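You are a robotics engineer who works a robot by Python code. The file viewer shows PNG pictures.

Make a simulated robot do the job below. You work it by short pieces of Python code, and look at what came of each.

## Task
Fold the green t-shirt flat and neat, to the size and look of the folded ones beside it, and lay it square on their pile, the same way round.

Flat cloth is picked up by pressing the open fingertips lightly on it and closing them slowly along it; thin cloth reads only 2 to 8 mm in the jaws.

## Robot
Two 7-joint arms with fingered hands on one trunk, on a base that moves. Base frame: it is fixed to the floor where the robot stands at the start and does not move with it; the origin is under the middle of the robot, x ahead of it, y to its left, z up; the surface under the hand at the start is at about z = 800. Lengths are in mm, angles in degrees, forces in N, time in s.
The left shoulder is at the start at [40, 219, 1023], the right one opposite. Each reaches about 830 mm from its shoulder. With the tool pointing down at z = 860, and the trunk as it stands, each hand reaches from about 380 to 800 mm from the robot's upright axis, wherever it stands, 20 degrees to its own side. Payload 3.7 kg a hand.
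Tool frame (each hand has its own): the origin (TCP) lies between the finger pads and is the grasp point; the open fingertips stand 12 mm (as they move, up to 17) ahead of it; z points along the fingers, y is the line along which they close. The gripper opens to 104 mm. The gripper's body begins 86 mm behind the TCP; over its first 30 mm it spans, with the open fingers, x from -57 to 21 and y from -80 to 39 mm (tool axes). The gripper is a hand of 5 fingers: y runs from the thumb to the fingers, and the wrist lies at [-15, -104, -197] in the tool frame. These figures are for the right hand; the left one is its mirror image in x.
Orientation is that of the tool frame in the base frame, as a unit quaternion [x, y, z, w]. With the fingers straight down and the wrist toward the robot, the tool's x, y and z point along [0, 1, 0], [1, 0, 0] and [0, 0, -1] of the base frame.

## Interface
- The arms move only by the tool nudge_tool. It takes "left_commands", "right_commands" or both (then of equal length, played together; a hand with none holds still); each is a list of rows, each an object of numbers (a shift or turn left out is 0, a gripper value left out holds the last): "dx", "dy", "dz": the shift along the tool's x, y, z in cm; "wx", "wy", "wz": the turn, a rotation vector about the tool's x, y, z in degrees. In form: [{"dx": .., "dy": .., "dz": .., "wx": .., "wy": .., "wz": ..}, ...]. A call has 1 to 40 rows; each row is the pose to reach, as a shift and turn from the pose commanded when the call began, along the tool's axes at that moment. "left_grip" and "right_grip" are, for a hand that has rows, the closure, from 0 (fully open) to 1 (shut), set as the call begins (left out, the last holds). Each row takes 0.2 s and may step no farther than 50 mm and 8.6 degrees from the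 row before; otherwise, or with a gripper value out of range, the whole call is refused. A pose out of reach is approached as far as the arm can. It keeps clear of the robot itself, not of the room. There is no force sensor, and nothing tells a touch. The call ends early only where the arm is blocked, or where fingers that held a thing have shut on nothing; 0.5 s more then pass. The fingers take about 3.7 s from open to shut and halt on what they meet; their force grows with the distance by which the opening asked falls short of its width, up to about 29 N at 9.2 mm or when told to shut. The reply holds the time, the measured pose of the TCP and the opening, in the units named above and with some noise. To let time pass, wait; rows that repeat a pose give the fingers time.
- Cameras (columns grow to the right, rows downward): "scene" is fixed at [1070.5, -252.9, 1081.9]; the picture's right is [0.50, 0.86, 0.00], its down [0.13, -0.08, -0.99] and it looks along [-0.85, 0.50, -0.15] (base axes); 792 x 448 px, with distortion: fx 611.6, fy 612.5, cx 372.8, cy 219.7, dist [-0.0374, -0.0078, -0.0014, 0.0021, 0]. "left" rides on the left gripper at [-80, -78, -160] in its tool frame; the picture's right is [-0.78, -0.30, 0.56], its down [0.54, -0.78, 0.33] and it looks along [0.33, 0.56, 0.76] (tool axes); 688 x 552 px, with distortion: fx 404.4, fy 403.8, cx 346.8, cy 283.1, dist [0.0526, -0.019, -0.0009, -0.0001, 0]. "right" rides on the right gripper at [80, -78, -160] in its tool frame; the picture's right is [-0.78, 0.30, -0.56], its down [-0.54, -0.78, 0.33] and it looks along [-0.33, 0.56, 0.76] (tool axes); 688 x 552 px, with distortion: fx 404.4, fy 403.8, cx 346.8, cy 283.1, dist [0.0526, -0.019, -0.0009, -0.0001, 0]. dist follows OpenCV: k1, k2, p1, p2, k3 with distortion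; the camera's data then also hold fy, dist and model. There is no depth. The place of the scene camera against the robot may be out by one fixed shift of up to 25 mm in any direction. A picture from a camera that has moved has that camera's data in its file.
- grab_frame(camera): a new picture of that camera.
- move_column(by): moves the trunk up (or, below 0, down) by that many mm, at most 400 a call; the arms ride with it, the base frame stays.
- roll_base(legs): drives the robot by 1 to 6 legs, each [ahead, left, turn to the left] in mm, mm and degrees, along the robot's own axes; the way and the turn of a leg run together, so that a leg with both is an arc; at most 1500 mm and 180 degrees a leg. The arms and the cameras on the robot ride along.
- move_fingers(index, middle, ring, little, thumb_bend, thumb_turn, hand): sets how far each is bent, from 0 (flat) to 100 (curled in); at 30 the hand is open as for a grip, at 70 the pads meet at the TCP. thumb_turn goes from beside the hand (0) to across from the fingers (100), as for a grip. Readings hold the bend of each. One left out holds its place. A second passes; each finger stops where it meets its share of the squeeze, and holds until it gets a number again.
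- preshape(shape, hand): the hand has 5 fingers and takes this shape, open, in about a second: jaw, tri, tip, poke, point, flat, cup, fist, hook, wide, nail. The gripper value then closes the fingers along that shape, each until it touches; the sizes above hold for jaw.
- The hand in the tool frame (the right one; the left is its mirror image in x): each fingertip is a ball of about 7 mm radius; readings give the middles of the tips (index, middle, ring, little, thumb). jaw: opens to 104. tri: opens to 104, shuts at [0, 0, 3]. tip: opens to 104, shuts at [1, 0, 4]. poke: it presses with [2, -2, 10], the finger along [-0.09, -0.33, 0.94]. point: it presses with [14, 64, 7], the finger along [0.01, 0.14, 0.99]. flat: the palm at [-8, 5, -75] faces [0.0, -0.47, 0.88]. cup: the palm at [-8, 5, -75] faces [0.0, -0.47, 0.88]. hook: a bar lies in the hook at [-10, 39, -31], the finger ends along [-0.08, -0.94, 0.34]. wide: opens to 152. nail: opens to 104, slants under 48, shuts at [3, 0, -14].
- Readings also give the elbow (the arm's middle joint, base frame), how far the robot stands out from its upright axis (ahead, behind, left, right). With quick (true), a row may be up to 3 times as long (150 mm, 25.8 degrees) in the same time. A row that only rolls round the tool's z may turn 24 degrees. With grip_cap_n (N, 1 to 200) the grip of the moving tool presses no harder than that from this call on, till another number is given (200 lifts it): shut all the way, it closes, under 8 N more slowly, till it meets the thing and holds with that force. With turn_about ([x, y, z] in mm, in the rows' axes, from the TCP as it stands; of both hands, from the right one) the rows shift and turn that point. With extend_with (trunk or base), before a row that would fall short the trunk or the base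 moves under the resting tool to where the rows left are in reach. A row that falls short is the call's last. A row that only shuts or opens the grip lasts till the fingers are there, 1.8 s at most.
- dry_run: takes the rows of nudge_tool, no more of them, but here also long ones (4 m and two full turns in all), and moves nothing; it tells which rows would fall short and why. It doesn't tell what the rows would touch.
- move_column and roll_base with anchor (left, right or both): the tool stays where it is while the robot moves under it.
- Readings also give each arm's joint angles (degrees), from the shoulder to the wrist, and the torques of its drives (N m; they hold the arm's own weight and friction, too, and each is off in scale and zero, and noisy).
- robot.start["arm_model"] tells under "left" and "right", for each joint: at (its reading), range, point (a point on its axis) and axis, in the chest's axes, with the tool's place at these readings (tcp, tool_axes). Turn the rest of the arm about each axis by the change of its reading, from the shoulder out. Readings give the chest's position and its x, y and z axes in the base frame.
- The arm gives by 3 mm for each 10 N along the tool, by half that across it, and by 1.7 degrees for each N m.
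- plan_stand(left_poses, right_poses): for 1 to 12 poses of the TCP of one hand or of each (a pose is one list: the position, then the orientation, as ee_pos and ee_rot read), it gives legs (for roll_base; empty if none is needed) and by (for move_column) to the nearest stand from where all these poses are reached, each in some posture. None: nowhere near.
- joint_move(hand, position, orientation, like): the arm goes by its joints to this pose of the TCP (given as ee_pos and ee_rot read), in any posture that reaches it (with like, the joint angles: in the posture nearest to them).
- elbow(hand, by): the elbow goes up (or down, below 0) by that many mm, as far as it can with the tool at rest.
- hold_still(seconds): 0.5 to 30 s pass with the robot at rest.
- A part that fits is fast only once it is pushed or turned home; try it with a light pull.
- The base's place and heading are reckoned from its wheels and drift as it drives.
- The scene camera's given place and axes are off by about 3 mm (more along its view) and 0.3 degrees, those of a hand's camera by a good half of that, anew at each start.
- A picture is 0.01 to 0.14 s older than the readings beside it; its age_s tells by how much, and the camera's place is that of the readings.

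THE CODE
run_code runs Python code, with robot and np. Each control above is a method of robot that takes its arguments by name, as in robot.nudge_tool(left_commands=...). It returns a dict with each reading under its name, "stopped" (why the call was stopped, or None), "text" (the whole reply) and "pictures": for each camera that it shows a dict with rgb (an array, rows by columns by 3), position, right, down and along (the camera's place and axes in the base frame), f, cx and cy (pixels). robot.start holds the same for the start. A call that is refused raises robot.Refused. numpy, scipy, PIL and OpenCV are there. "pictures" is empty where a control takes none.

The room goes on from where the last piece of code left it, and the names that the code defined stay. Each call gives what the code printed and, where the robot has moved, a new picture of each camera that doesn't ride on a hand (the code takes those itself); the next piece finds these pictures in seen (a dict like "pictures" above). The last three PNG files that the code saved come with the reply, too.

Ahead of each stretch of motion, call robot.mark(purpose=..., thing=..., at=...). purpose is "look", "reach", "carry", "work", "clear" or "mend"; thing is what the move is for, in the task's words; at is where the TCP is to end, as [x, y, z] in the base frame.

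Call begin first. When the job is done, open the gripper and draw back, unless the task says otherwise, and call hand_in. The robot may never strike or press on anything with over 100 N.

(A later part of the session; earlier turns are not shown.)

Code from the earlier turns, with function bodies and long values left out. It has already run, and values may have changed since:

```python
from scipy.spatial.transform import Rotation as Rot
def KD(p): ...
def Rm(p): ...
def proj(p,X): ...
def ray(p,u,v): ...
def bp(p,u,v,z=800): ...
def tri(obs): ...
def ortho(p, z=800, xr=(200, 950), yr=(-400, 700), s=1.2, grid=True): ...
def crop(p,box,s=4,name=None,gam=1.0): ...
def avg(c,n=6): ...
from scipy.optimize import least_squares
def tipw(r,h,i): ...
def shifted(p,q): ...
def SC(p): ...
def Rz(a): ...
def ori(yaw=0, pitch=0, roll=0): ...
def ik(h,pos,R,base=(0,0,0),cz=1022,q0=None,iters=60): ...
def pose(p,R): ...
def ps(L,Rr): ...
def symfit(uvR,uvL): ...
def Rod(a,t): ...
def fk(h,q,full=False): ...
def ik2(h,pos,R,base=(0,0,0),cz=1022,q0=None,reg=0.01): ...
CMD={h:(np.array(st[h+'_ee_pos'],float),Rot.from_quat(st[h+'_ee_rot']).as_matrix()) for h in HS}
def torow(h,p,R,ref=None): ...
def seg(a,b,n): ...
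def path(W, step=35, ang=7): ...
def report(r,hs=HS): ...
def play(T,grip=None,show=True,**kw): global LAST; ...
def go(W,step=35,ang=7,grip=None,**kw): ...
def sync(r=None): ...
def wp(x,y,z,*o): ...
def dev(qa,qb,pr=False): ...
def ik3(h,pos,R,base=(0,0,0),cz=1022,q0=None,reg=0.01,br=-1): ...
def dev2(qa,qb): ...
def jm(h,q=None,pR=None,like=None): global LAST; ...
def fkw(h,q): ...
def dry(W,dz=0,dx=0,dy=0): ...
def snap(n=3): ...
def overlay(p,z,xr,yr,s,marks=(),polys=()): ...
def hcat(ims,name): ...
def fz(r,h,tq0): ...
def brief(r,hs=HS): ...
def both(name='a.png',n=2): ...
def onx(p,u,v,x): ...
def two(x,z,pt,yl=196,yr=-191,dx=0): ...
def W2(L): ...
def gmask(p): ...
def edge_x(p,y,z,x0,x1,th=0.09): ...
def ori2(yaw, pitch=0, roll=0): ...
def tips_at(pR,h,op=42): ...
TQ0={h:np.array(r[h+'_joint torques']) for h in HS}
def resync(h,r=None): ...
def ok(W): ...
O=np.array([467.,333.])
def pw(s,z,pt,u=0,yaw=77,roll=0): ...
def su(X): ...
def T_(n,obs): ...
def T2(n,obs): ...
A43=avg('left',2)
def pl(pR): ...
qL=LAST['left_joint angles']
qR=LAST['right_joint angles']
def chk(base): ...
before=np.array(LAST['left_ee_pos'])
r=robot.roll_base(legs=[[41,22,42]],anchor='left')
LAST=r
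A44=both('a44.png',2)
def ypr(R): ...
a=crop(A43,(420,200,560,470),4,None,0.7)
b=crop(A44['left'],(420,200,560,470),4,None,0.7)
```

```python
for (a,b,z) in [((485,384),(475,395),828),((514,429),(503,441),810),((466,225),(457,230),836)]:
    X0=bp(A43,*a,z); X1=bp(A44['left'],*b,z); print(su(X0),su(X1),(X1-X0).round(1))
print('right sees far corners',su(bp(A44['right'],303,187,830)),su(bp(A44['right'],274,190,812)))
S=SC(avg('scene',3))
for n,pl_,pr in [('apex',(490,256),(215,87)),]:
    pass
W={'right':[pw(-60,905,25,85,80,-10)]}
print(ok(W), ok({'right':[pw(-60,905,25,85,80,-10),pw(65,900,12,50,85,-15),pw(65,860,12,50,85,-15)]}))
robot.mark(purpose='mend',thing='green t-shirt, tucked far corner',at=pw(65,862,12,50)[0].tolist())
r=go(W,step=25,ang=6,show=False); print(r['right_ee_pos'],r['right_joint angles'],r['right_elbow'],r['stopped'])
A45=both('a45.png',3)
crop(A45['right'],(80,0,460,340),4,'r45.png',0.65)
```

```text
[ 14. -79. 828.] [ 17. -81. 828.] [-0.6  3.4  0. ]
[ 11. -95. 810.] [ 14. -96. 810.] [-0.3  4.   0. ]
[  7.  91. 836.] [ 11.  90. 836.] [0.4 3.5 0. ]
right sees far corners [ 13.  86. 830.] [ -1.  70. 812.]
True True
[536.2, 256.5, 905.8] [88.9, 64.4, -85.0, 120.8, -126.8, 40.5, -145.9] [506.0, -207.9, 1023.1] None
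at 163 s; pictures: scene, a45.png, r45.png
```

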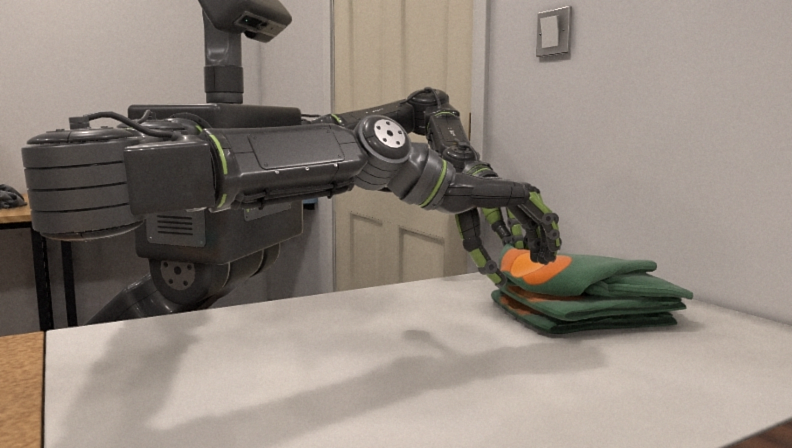

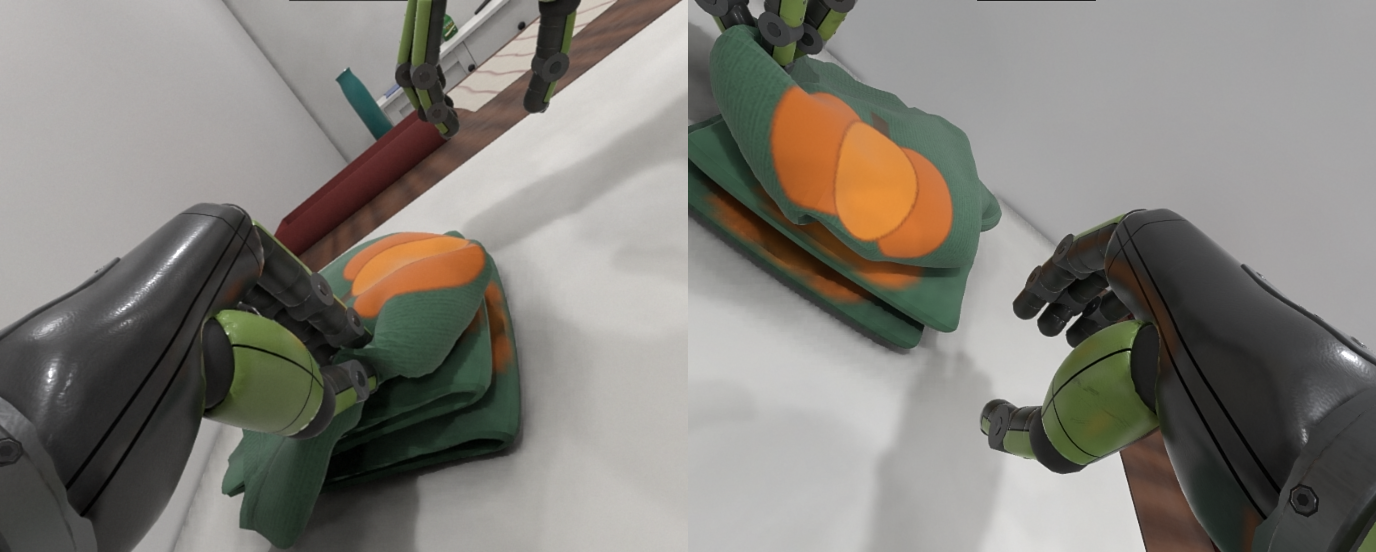

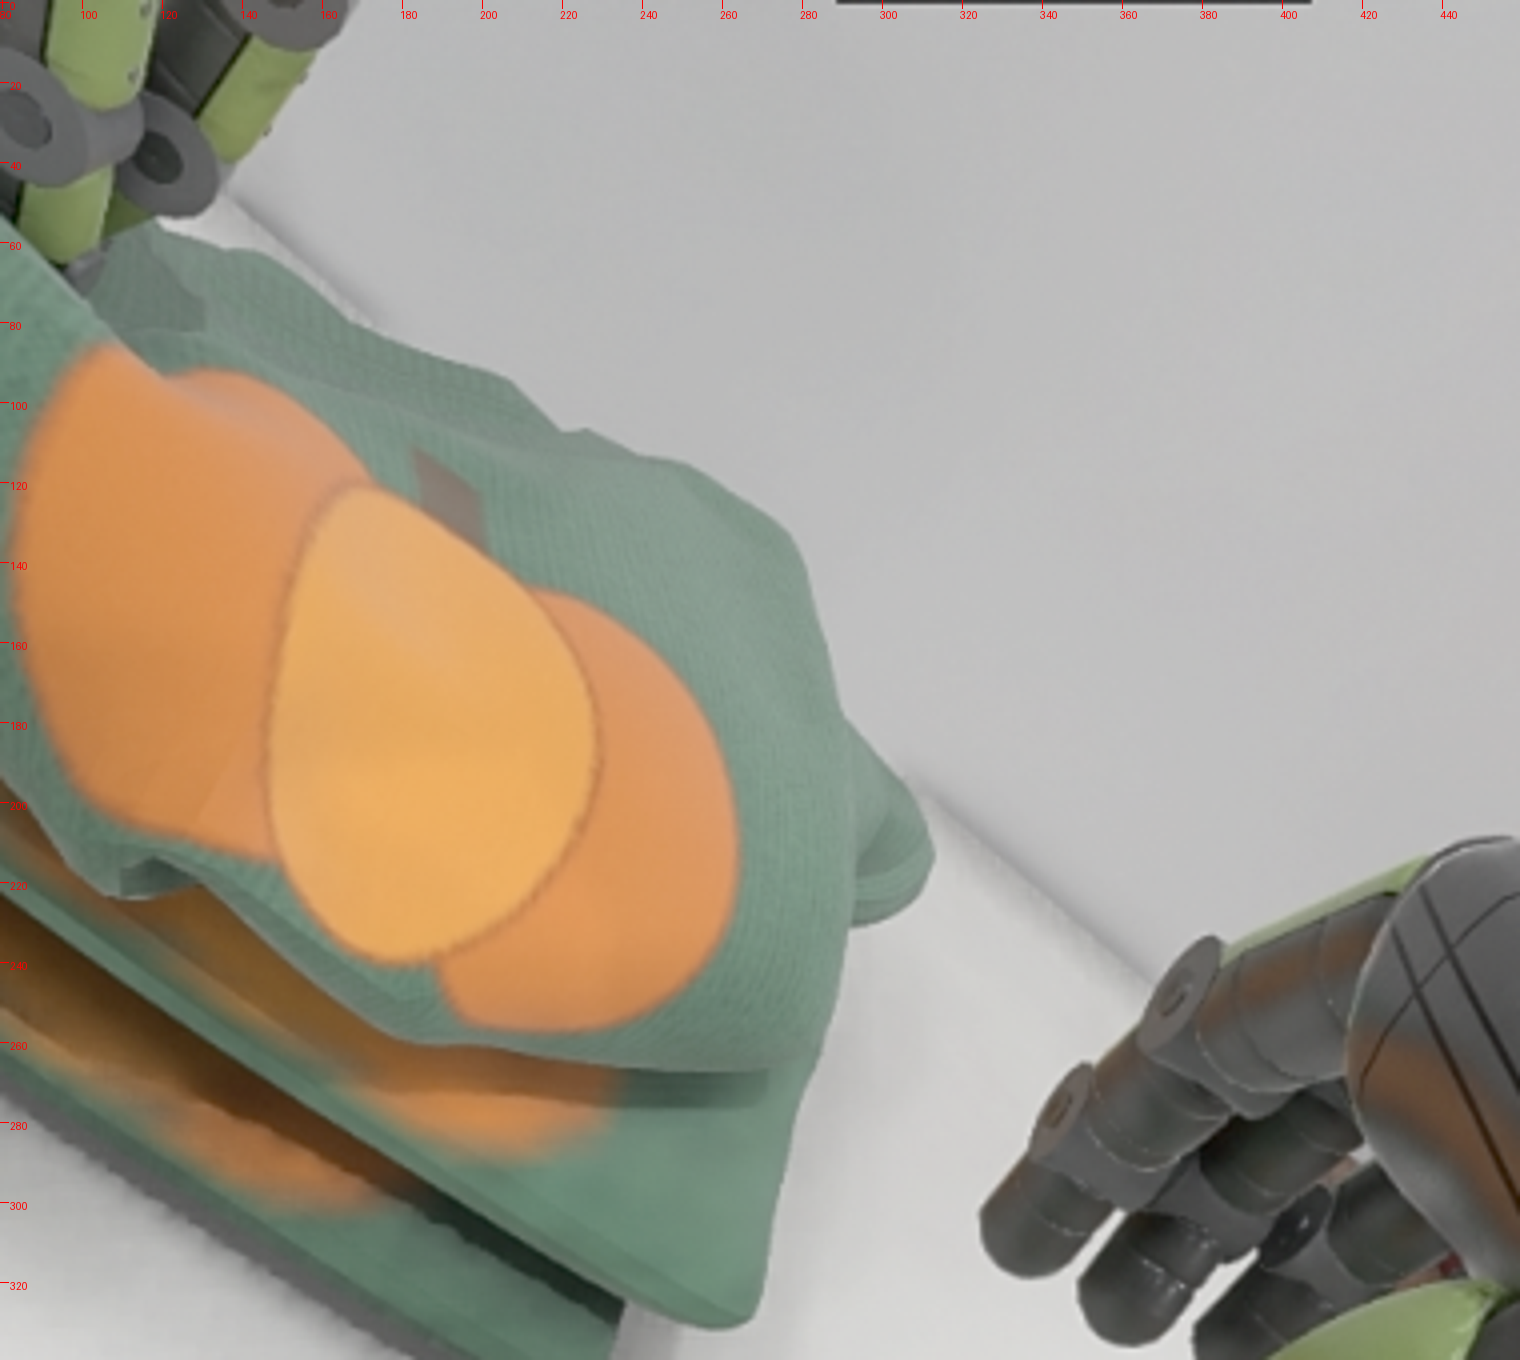

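```python
O=O+np.array([0,3.5])
p=A44['right']; q=A45['right']
S=SC(avg('scene',4))
T2('hinge end',[(p,325,139),(q,279,267)])
T2('far lobe bottom',[(p,265,112),(q,190,240)])
T2('far lobe top',[(p,296,30),(q,212,146)])
T2('apex',[(p,216,87),(q,110,223)])
T2('hem corner',[(p,372,85),(q,312,212)])
T2('pile corner',[(p,304,187),(q,264,331)])
T2('shoulder far',[(q,276,132),(S,656,264)])
T2('hinge end S',[(q,279,267),(S,580,292)])
T2('edge',[(q,293,225),(S,590,281)])
T2('edge2',[(q,290,178),(S,615,277)])
crop(S,(480,215,710,345),7,'s45.png',0.7)
```

```text
hinge end [ 41.  66. 861.] [array([0.6, 0.5]), array([-0.9, -0.3])]
far lobe bottom [-16.   5. 873.] [array([0.5, 0. ]), array([-0.8,  0.1])]
far lobe top [ 47. -16. 891.] [array([0.3, 0.1]), array([-0.4, -0. ])]
apex [-22. -26. 856.] [array([ 0.5, -0.1]), array([-0.7,  0.3])]
hem corner [192.  95. 848.] [array([0.5, 0.4]), array([-0.7, -0.3])]
pile corner [ -3.  80. 843.] [array([-0.3, -0.2]), array([0.4, 0.1])]
shoulder far [210.  18. 871.] [array([-2.8,  3.1]), array([ 0.9, -2.7])]
hinge end S [ 43.  68. 856.] [array([-2.7,  2.7]), array([ 1.1, -1.8])]
edge [ 67.  59. 872.] [array([-7.4,  7.7]), array([ 2.5, -5.5])]
edge2 [121.  43. 872.] [array([-9.5, 10.4]), array([ 3., -8.])]
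at 163 s; pictures: s45.png
```

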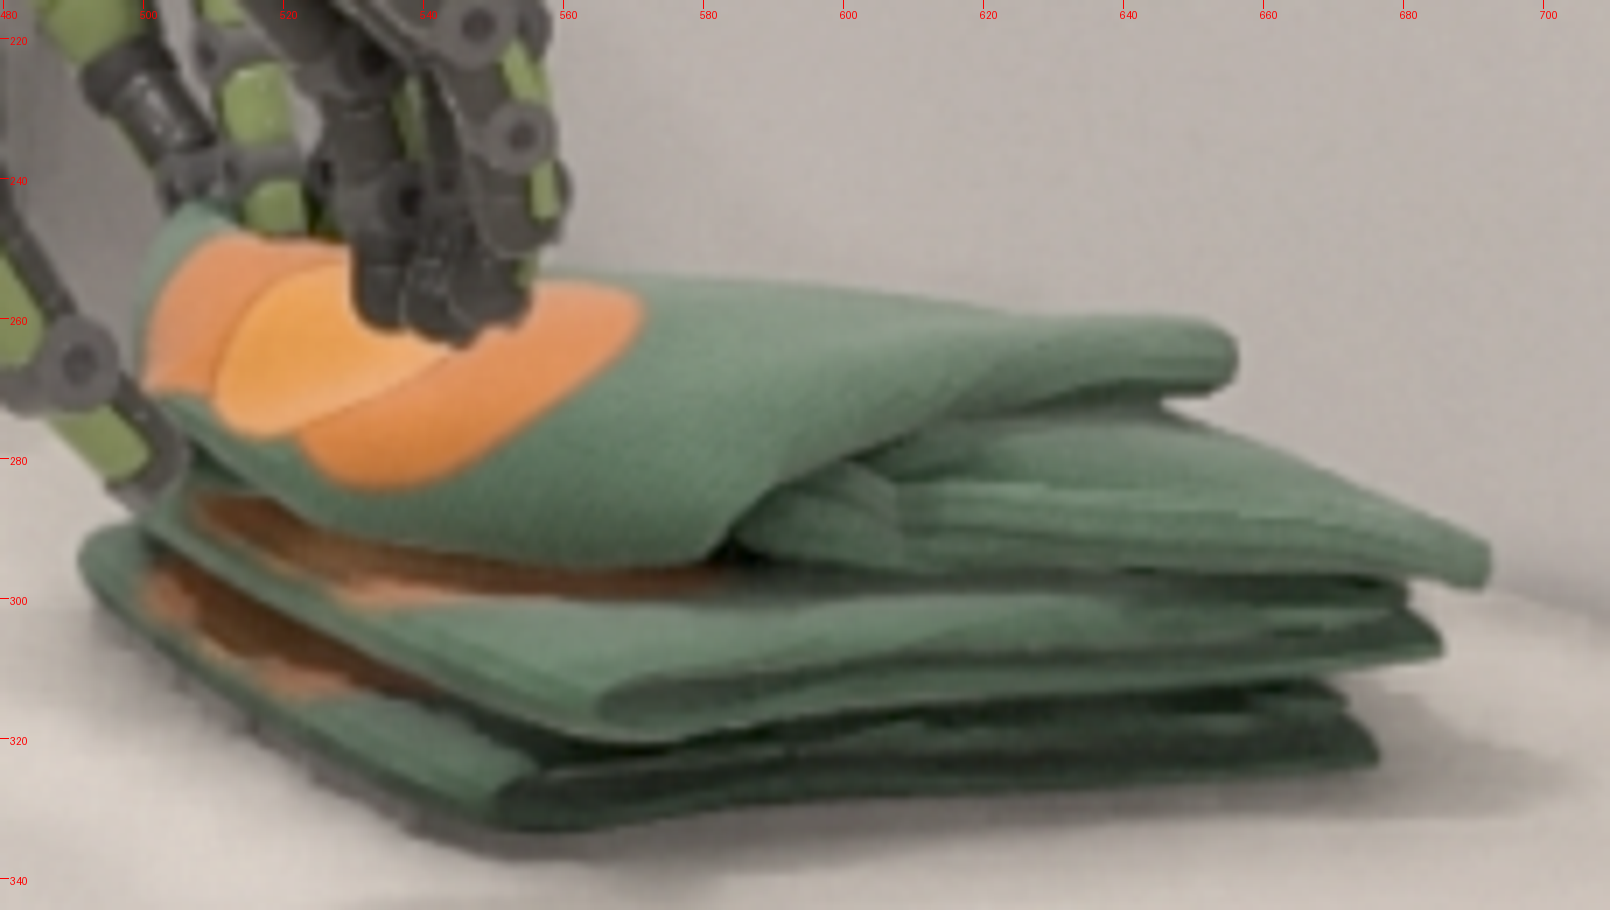

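```python
W={'right':[pw(20,915,18,62,90,0),pw(64,890,16,50,94,4),pw(64,872,16,49,94,4)]}
print([su(t).tolist() for t in tips_at(W['right'][-1],'right',41)])
if ok(W):
    r=go(W,step=[25,18,9],ang=6,show=False); print(r['right_ee_pos'],r['right_joint angles'],r['stopped'])
A46=both('a46.png',2)
S=SC(avg('scene',3)); crop(S,(480,215,710,345),6,'s46.png',0.7)
crop(A46['right'],(150,150,500,500),4,'r46.png',0.65)
```

```text
[[89.0, 35.0, 876.0], [94.0, 51.0, 875.0], [99.0, 67.0, 878.0], [102.0, 83.0, 889.0], [39.0, 56.0, 862.0]]
right hand would fall short: row 1, 2, 3 (row 1: joint 7 at its end (1 is at the shoulder); short by 17.0 mm and 4.0 degrees; another posture of the arm reaches the last pose; with extend_with the robot looks for a place
at 163 s; pictures: scene, a46.png, s46.png, r46.png
```

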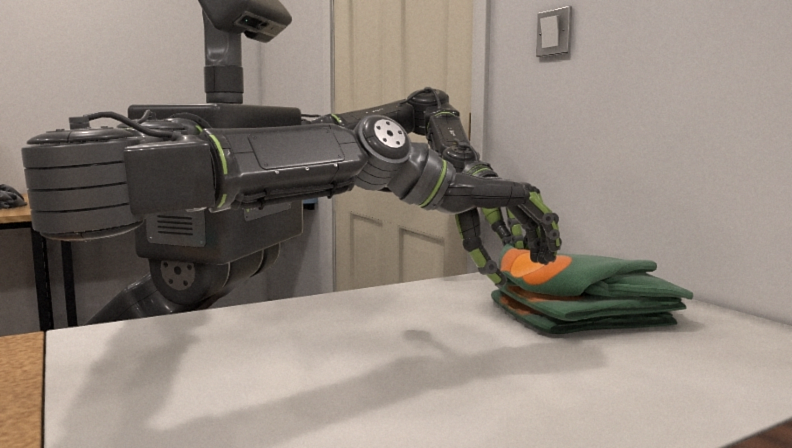

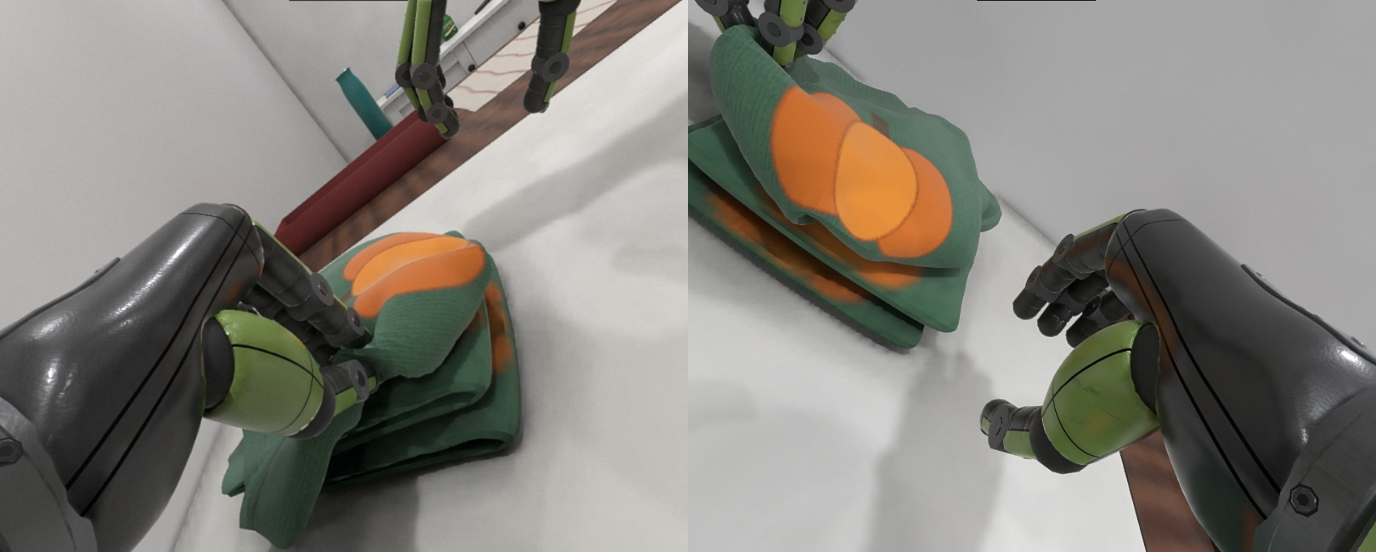

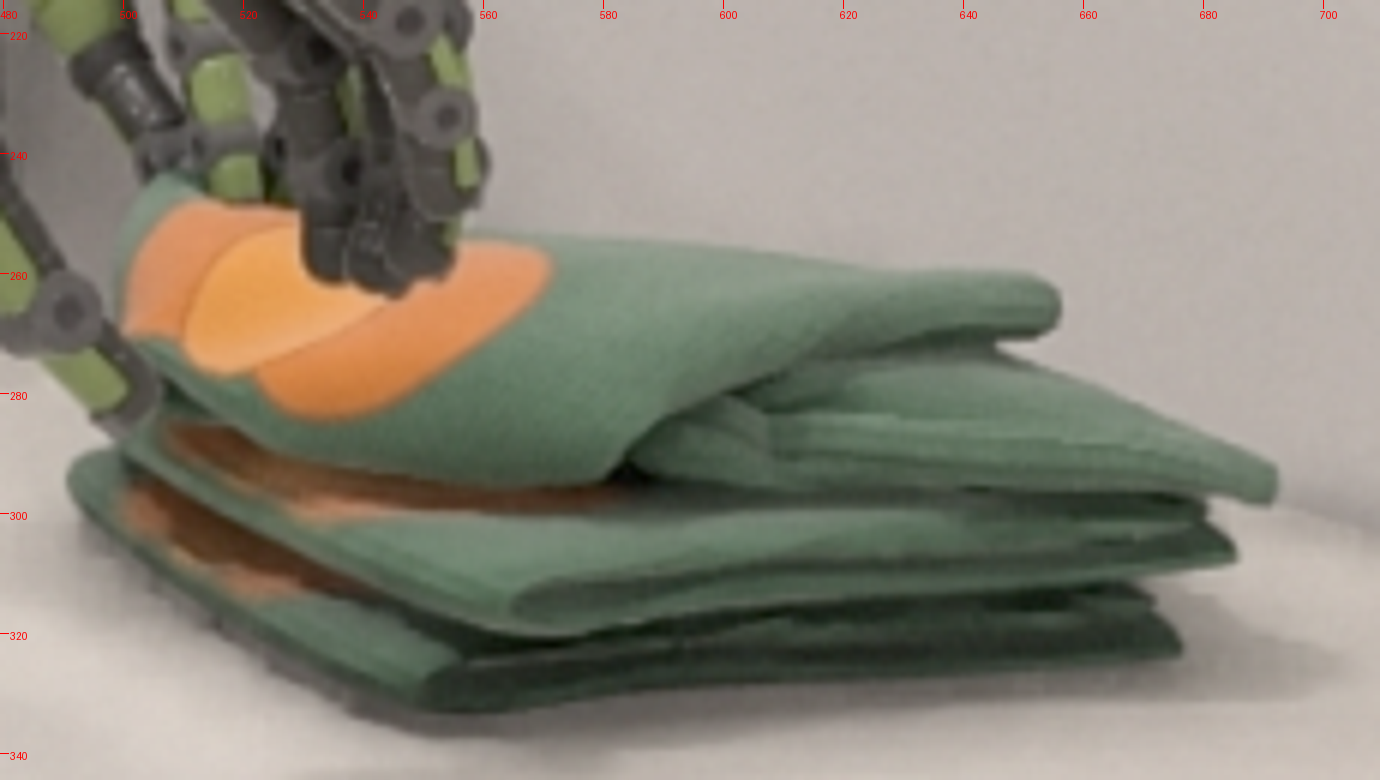

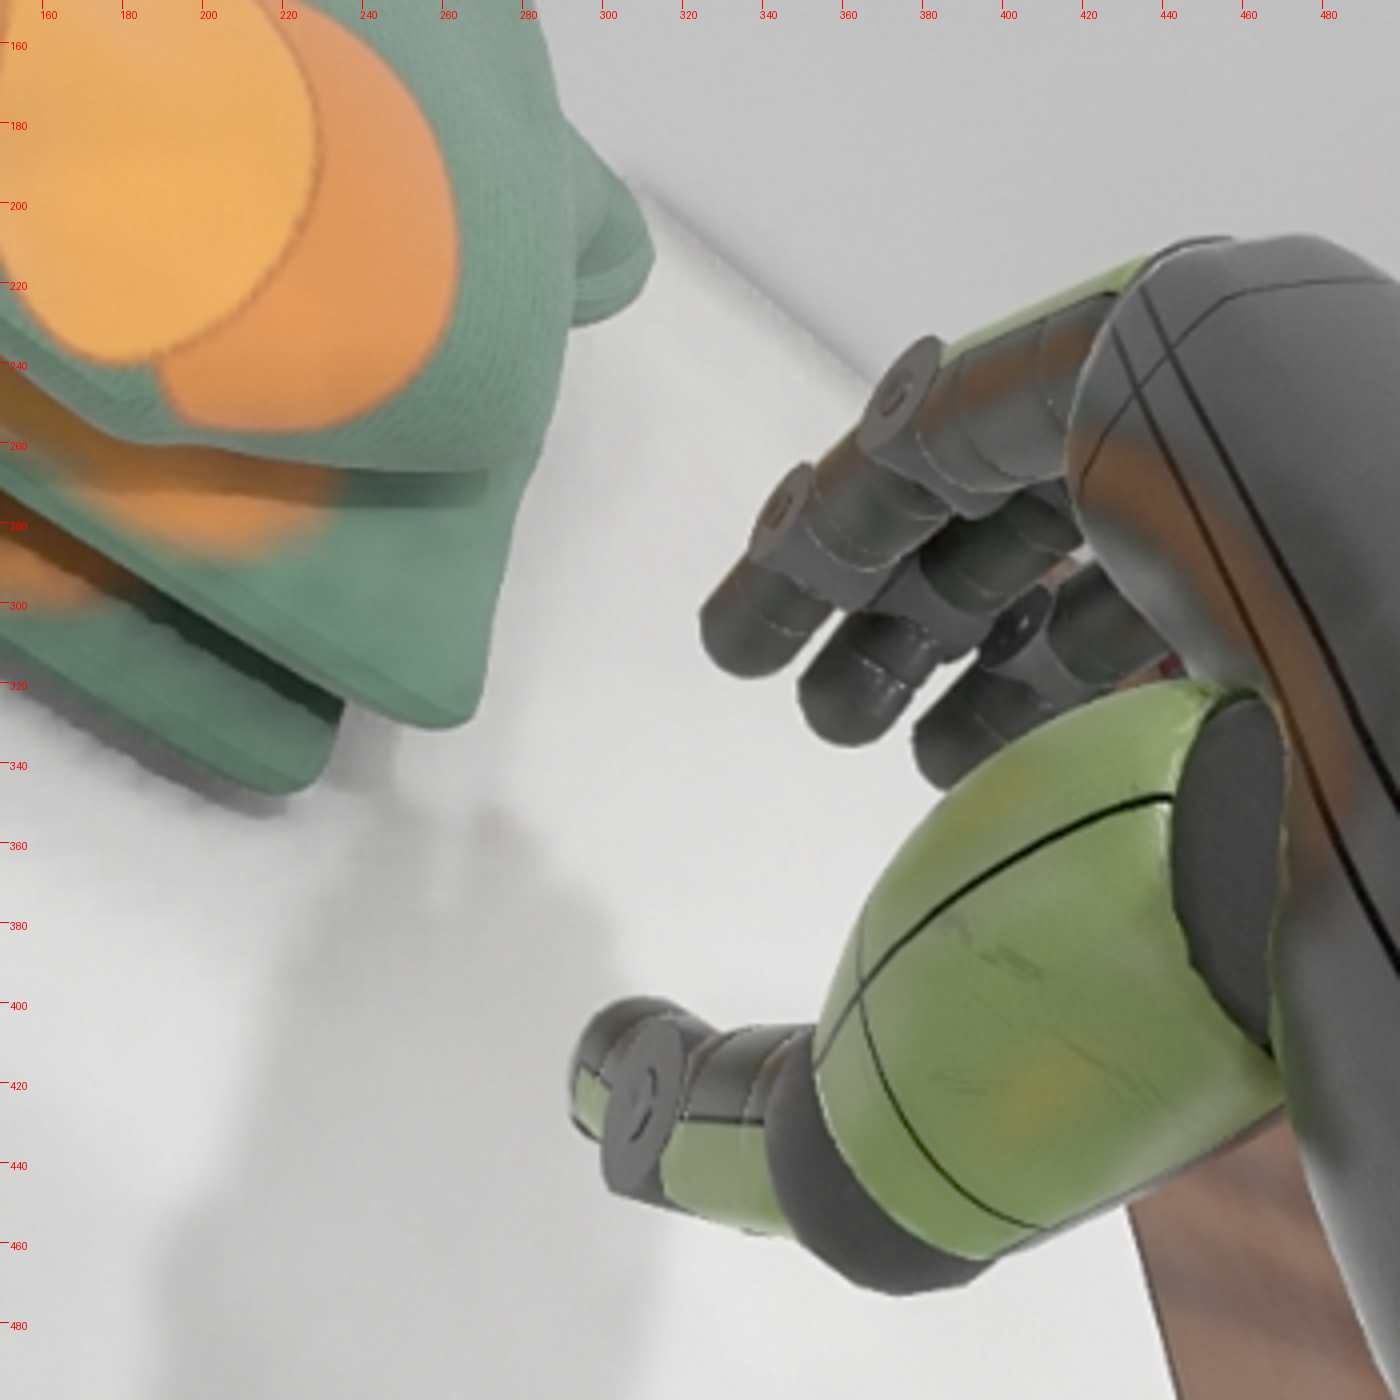

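```python
def okq(W):
    t=robot.dry_run(**{h+'_commands':[torow(h,p,R) for p,R in W[h]] for h in W})['text']
    return 'every row is in reach' in t
for yaw in [60,70,80,90]:
    for roll in [-15,-5,5]:
        res=[]
        for pt in [16,28]:
            a=okq({'right':[pw(20,915,pt,62,yaw,roll),pw(64,870,pt,49,yaw,roll),pw(60,930,pt,75,yaw,roll)]})
            b=okq({'right':[pw(20,915,pt,62,yaw,roll),pw(15,850,pt,78,yaw,roll),pw(100,1010,pt,78,yaw,roll),pw(215,1060,pt,78,yaw,roll)]})
            res+=[int(a),int(b)]
        print(yaw,roll,res)
```

```text
60 -15 [1, 0, 1, 1]
60 -5 [1, 0, 1, 1]
60 5 [1, 0, 1, 1]
70 -15 [1, 0, 1, 1]
70 -5 [1, 0, 1, 1]
70 5 [1, 0, 1, 0]
80 -15 [1, 0, 1, 1]
80 -5 [1, 0, 1, 0]
80 5 [1, 0, 1, 0]
90 -15 [1, 0, 1, 0]
90 -5 [0, 0, 1, 0]
90 5 [0, 0, 1, 0]
at 163 s; pictures: scene
```

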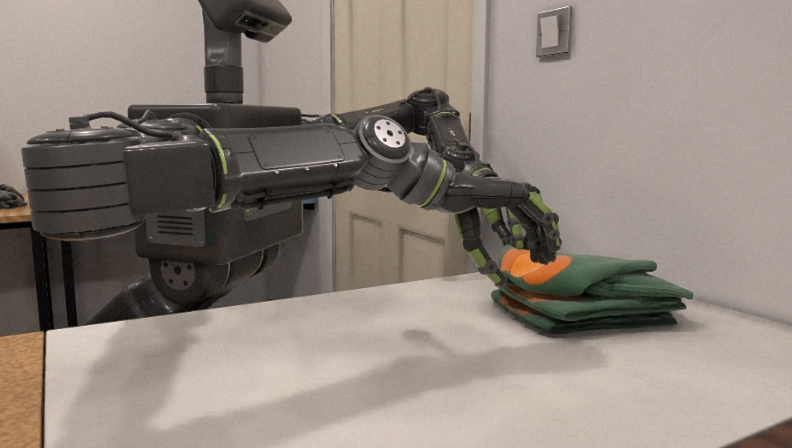

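```python
W={'right':[pw(20,915,22,60,84,-4),pw(64,890,20,48,85,0),pw(64,873,20,47,85,0)]}
print([su(t).tolist() for t in tips_at(W['right'][-1],'right',41)])
if ok(W):
    r=go(W,step=[25,18,9],ang=6,show=False); print(r['right_ee_pos'],r['right_joint angles'],r['stopped'])
    A46=both('a46.png',2)
    S=SC(avg('scene',3)); crop(S,(480,215,710,345),6,'s46.png',0.7)
    crop(A46['right'],(150,150,500,500),3,'r46.png',0.65)
```

```text
[[91.0, 38.0, 879.0], [93.0, 54.0, 879.0], [94.0, 70.0, 883.0], [94.0, 87.0, 895.0], [39.0, 50.0, 861.0]]
[525.5, 389.0, 874.4] [89.0, 39.5, -88.2, 91.6, -104.2, 35.2, -164.4] None
at 165 s; pictures: scene, a46.png, s46.png, r46.png
```

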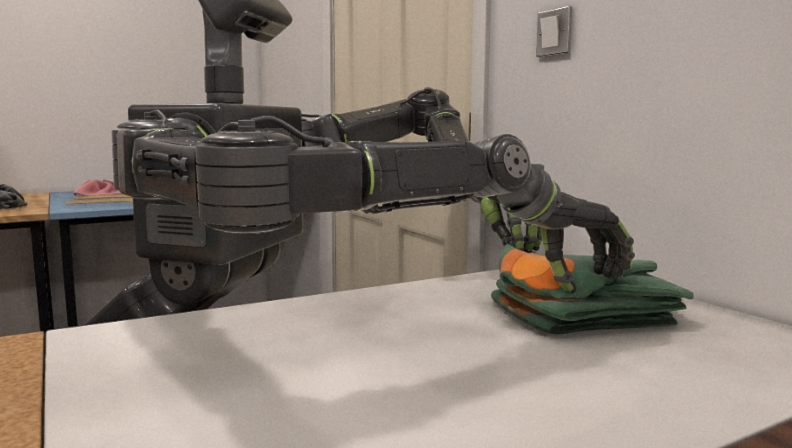

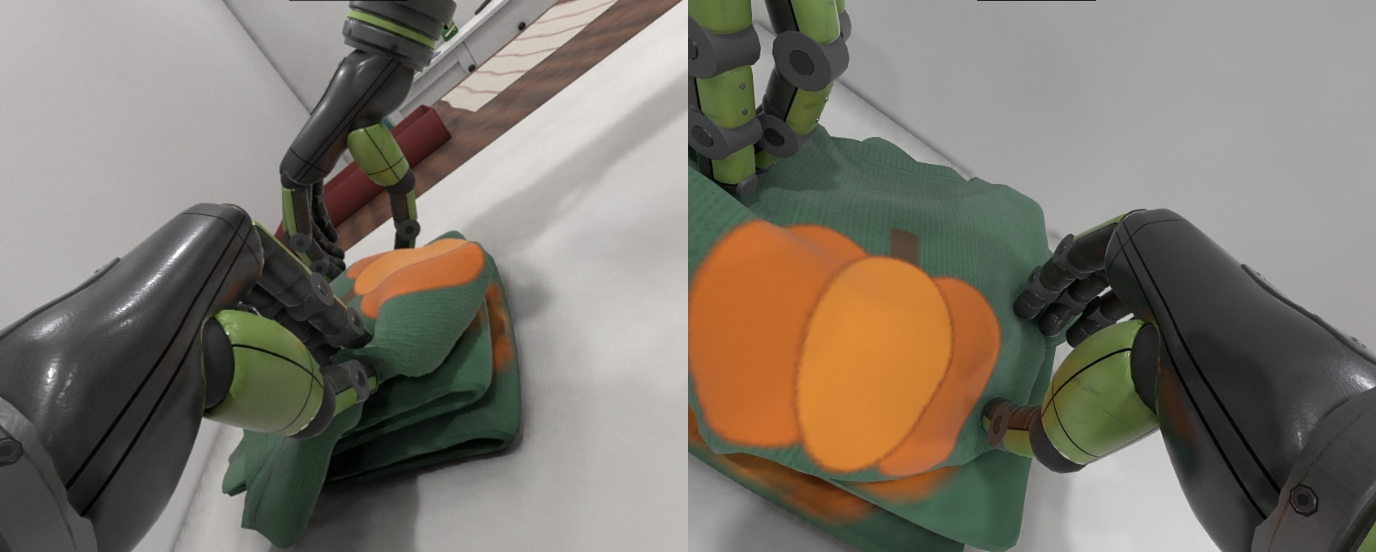

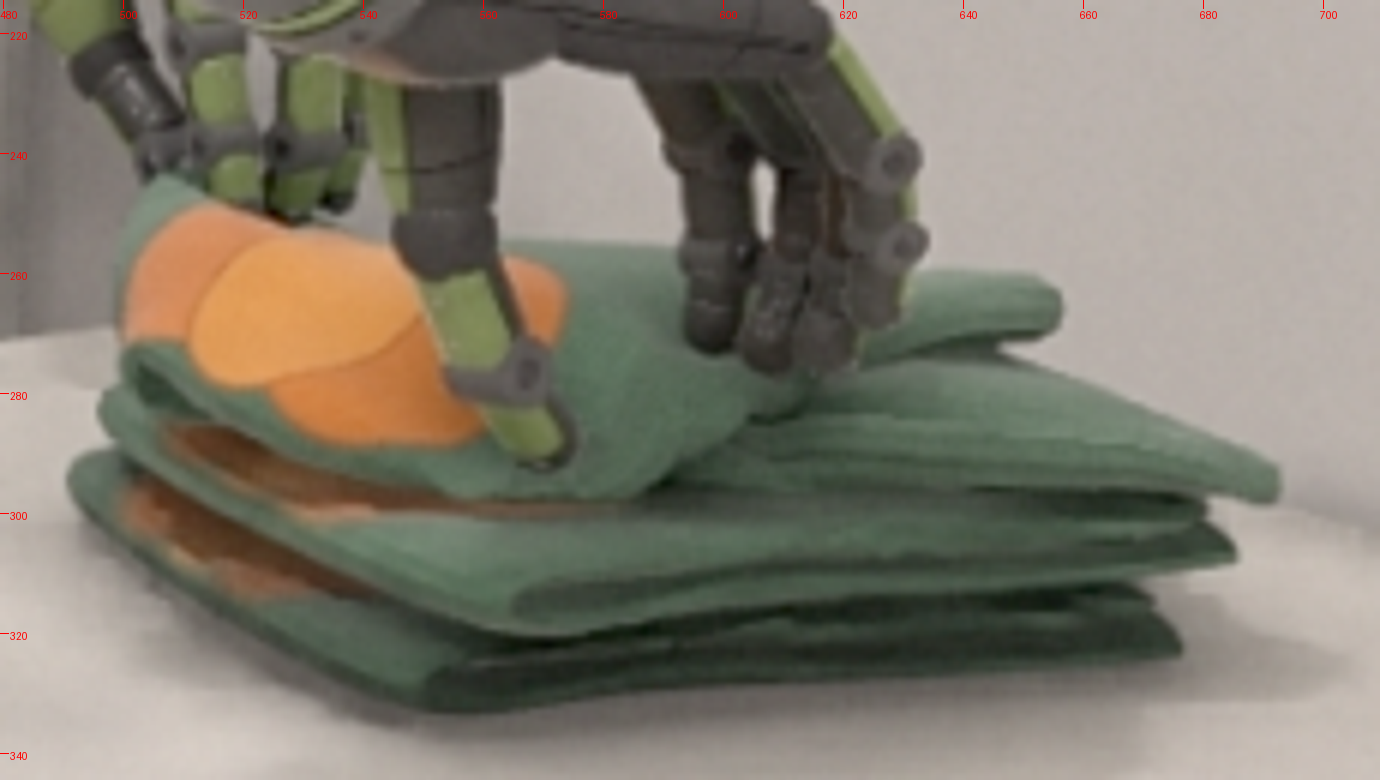

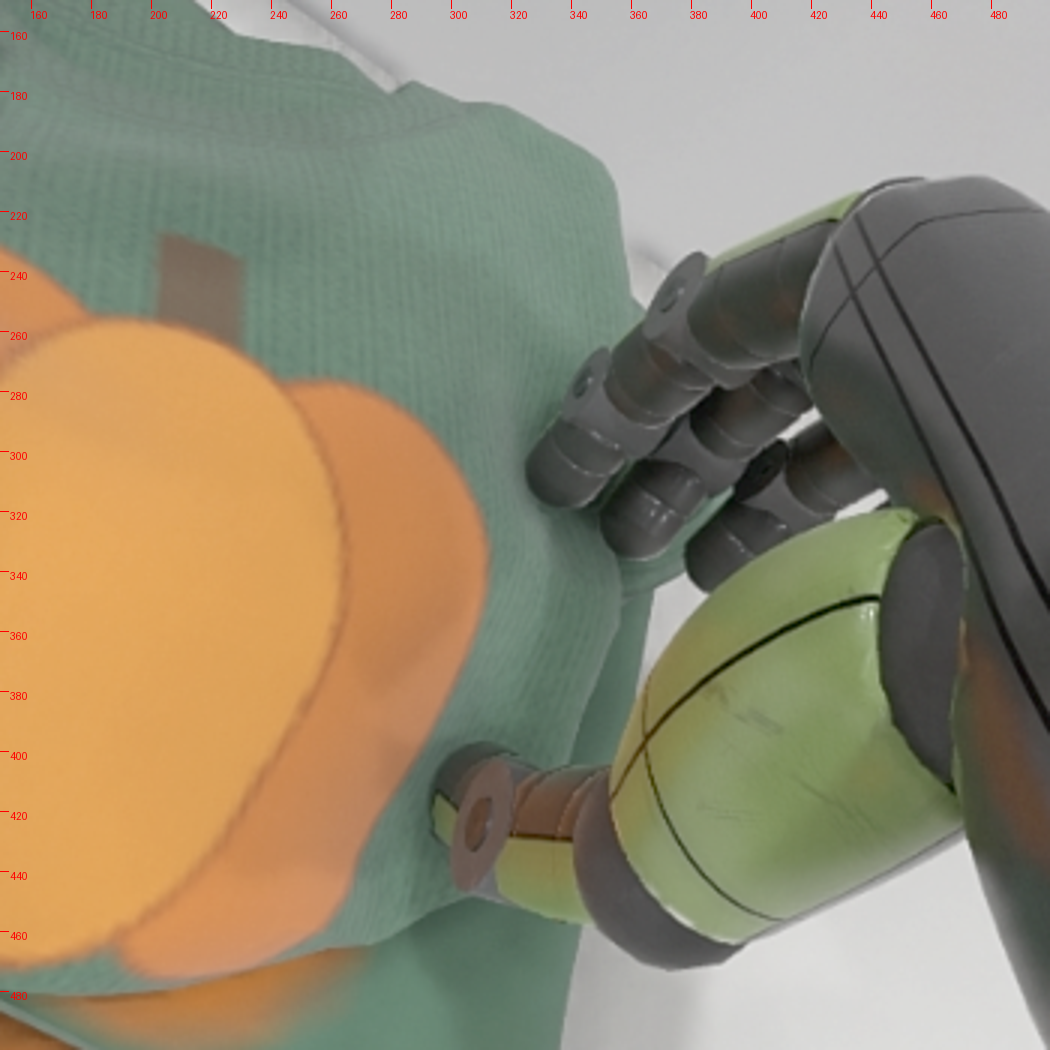

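```python
P=pw(65,870,17,47,85,0)
print(ok({'right':[P]}))
r=play({'right':[P]*10},grip=1,show=False); print(r['right_ee_pos'],r['right_opening'],r['stopped'])
A47=both('a47.png',2)
W={'left':[pw(50,905,33,-84,-4),pw(52,925,33,-78,-4)],'right':[pw(62,900,19,55,85,0),pw(58,925,22,68,84,-2)]}
if ok(W):
    r=go(W,step=10,show=False); print(r['left_ee_pos'],r['right_ee_pos'],r['right_opening'],r['stopped'])
A48=both('a48.png',2)
S=SC(avg('scene',3)); crop(S,(460,180,720,345),6,'s48.png',0.7)
```

```text
True
[525.5, 390.1, 871.1] 0.0 None
[399.1, 403.1, 926.0] [544.4, 378.5, 925.0] 0.0 None
at 171 s; pictures: scene, a47.png, a48.png, s48.png
```

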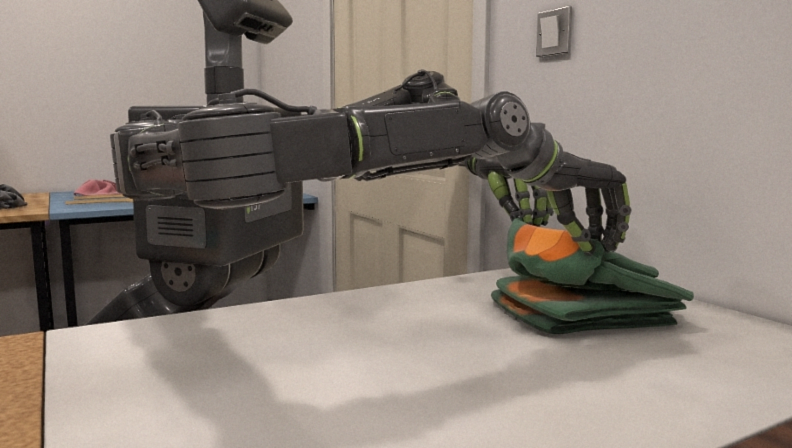

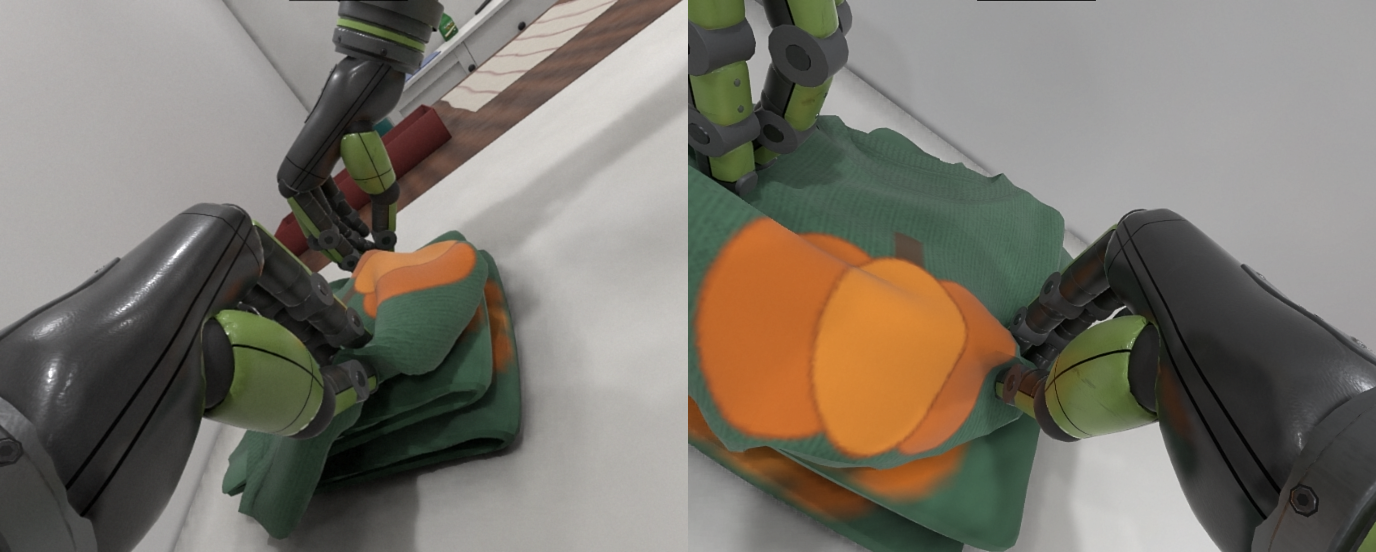

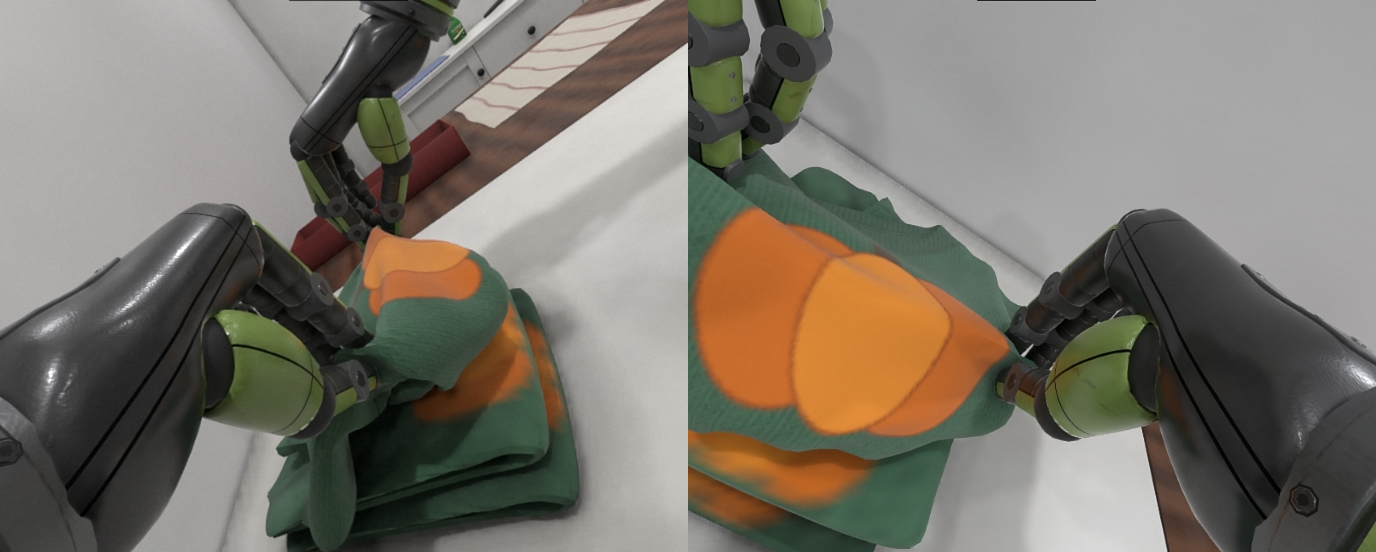

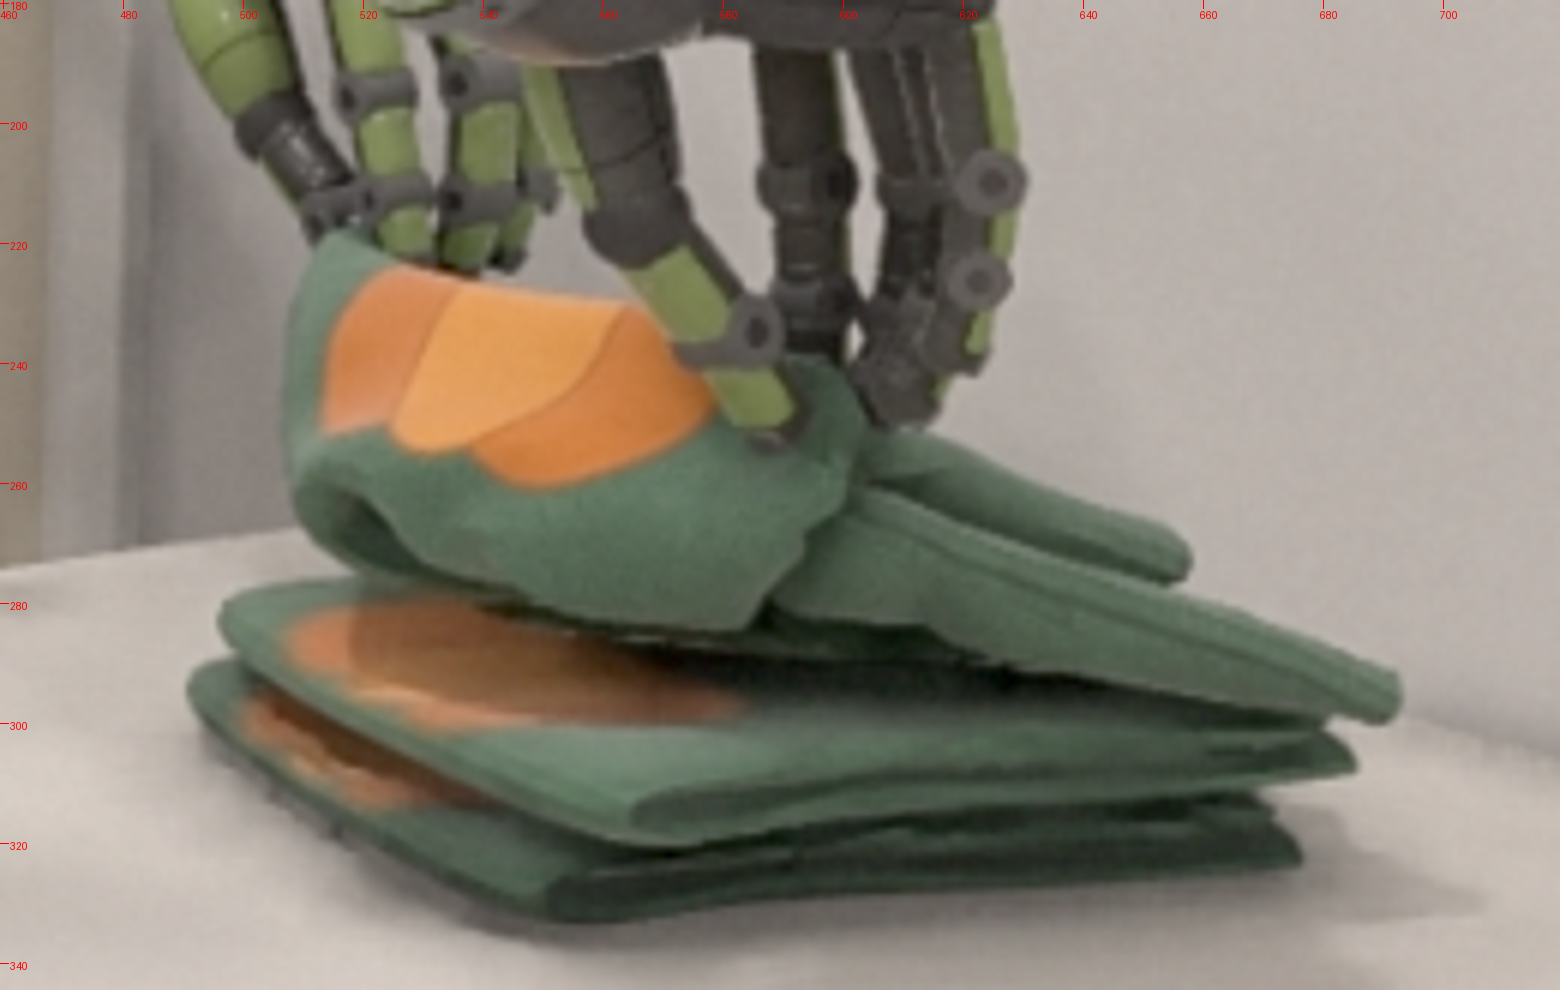

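```python
L=A48['left']; R_=A48['right']
hcat([crop(L,(260,200,600,552),3,None,0.6),crop(R_,(0,200,360,552),3,None,0.6)],'z48.png')
def alongray(p,u,v,zs): print([su(bp(p,u,v,z)).tolist() for z in zs])
alongray(S,584,284,[865,870,875,880,885])
alongray(L,450,390,[870,880,890,900,910])
alongray(L,330,548,[840,860,880])
T2('far corner',[(S,584,284),(R_,303,428)])
T2('fold kink',[(S,520,260),(R_,135,450)])
```

```text
[[46.0, 70.0, 865.0], [34.0, 86.0, 870.0], [23.0, 101.0, 875.0], [11.0, 116.0, 880.0], [-0.0, 131.0, 885.0]]
[[33.0, -62.0, 870.0], [28.0, -73.0, 880.0], [22.0, -83.0, 890.0], [16.0, -94.0, 900.0], [10.0, -104.0, 910.0]]
[[132.0, -111.0, 840.0], [112.0, -123.0, 860.0], [91.0, -135.0, 880.0]]
far corner [ 45.  80. 873.] [array([ 4.9, -4.1]), array([-12.3,  10.9])]
fold kink [-10.  13. 890.] [array([ 3.5, -1.6]), array([-15.3,  10.9])]
at 171 s; pictures: none, as the robot has not moved
```

```python
hcat([crop(L,(260,200,600,552),3,None,0.6),crop(R_,(0,200,360,552),3,None,0.6)],'z48b.png')
print(su(tipw(LAST,'right',4)),su(tipw(LAST,'right',0)),su(tipw(LAST,'left',4)),proj(S,tipw(LAST,'right',4)),proj(S,tipw(LAST,'left',0)))
```

```text
[ 48.  69. 917.] [ 64.  60. 922.] [ 49. -88. 917.] [587.35066544 244.32575834] [526.28254566 220.47539878]
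at 171 s; pictures: none, as the robot has not moved
```

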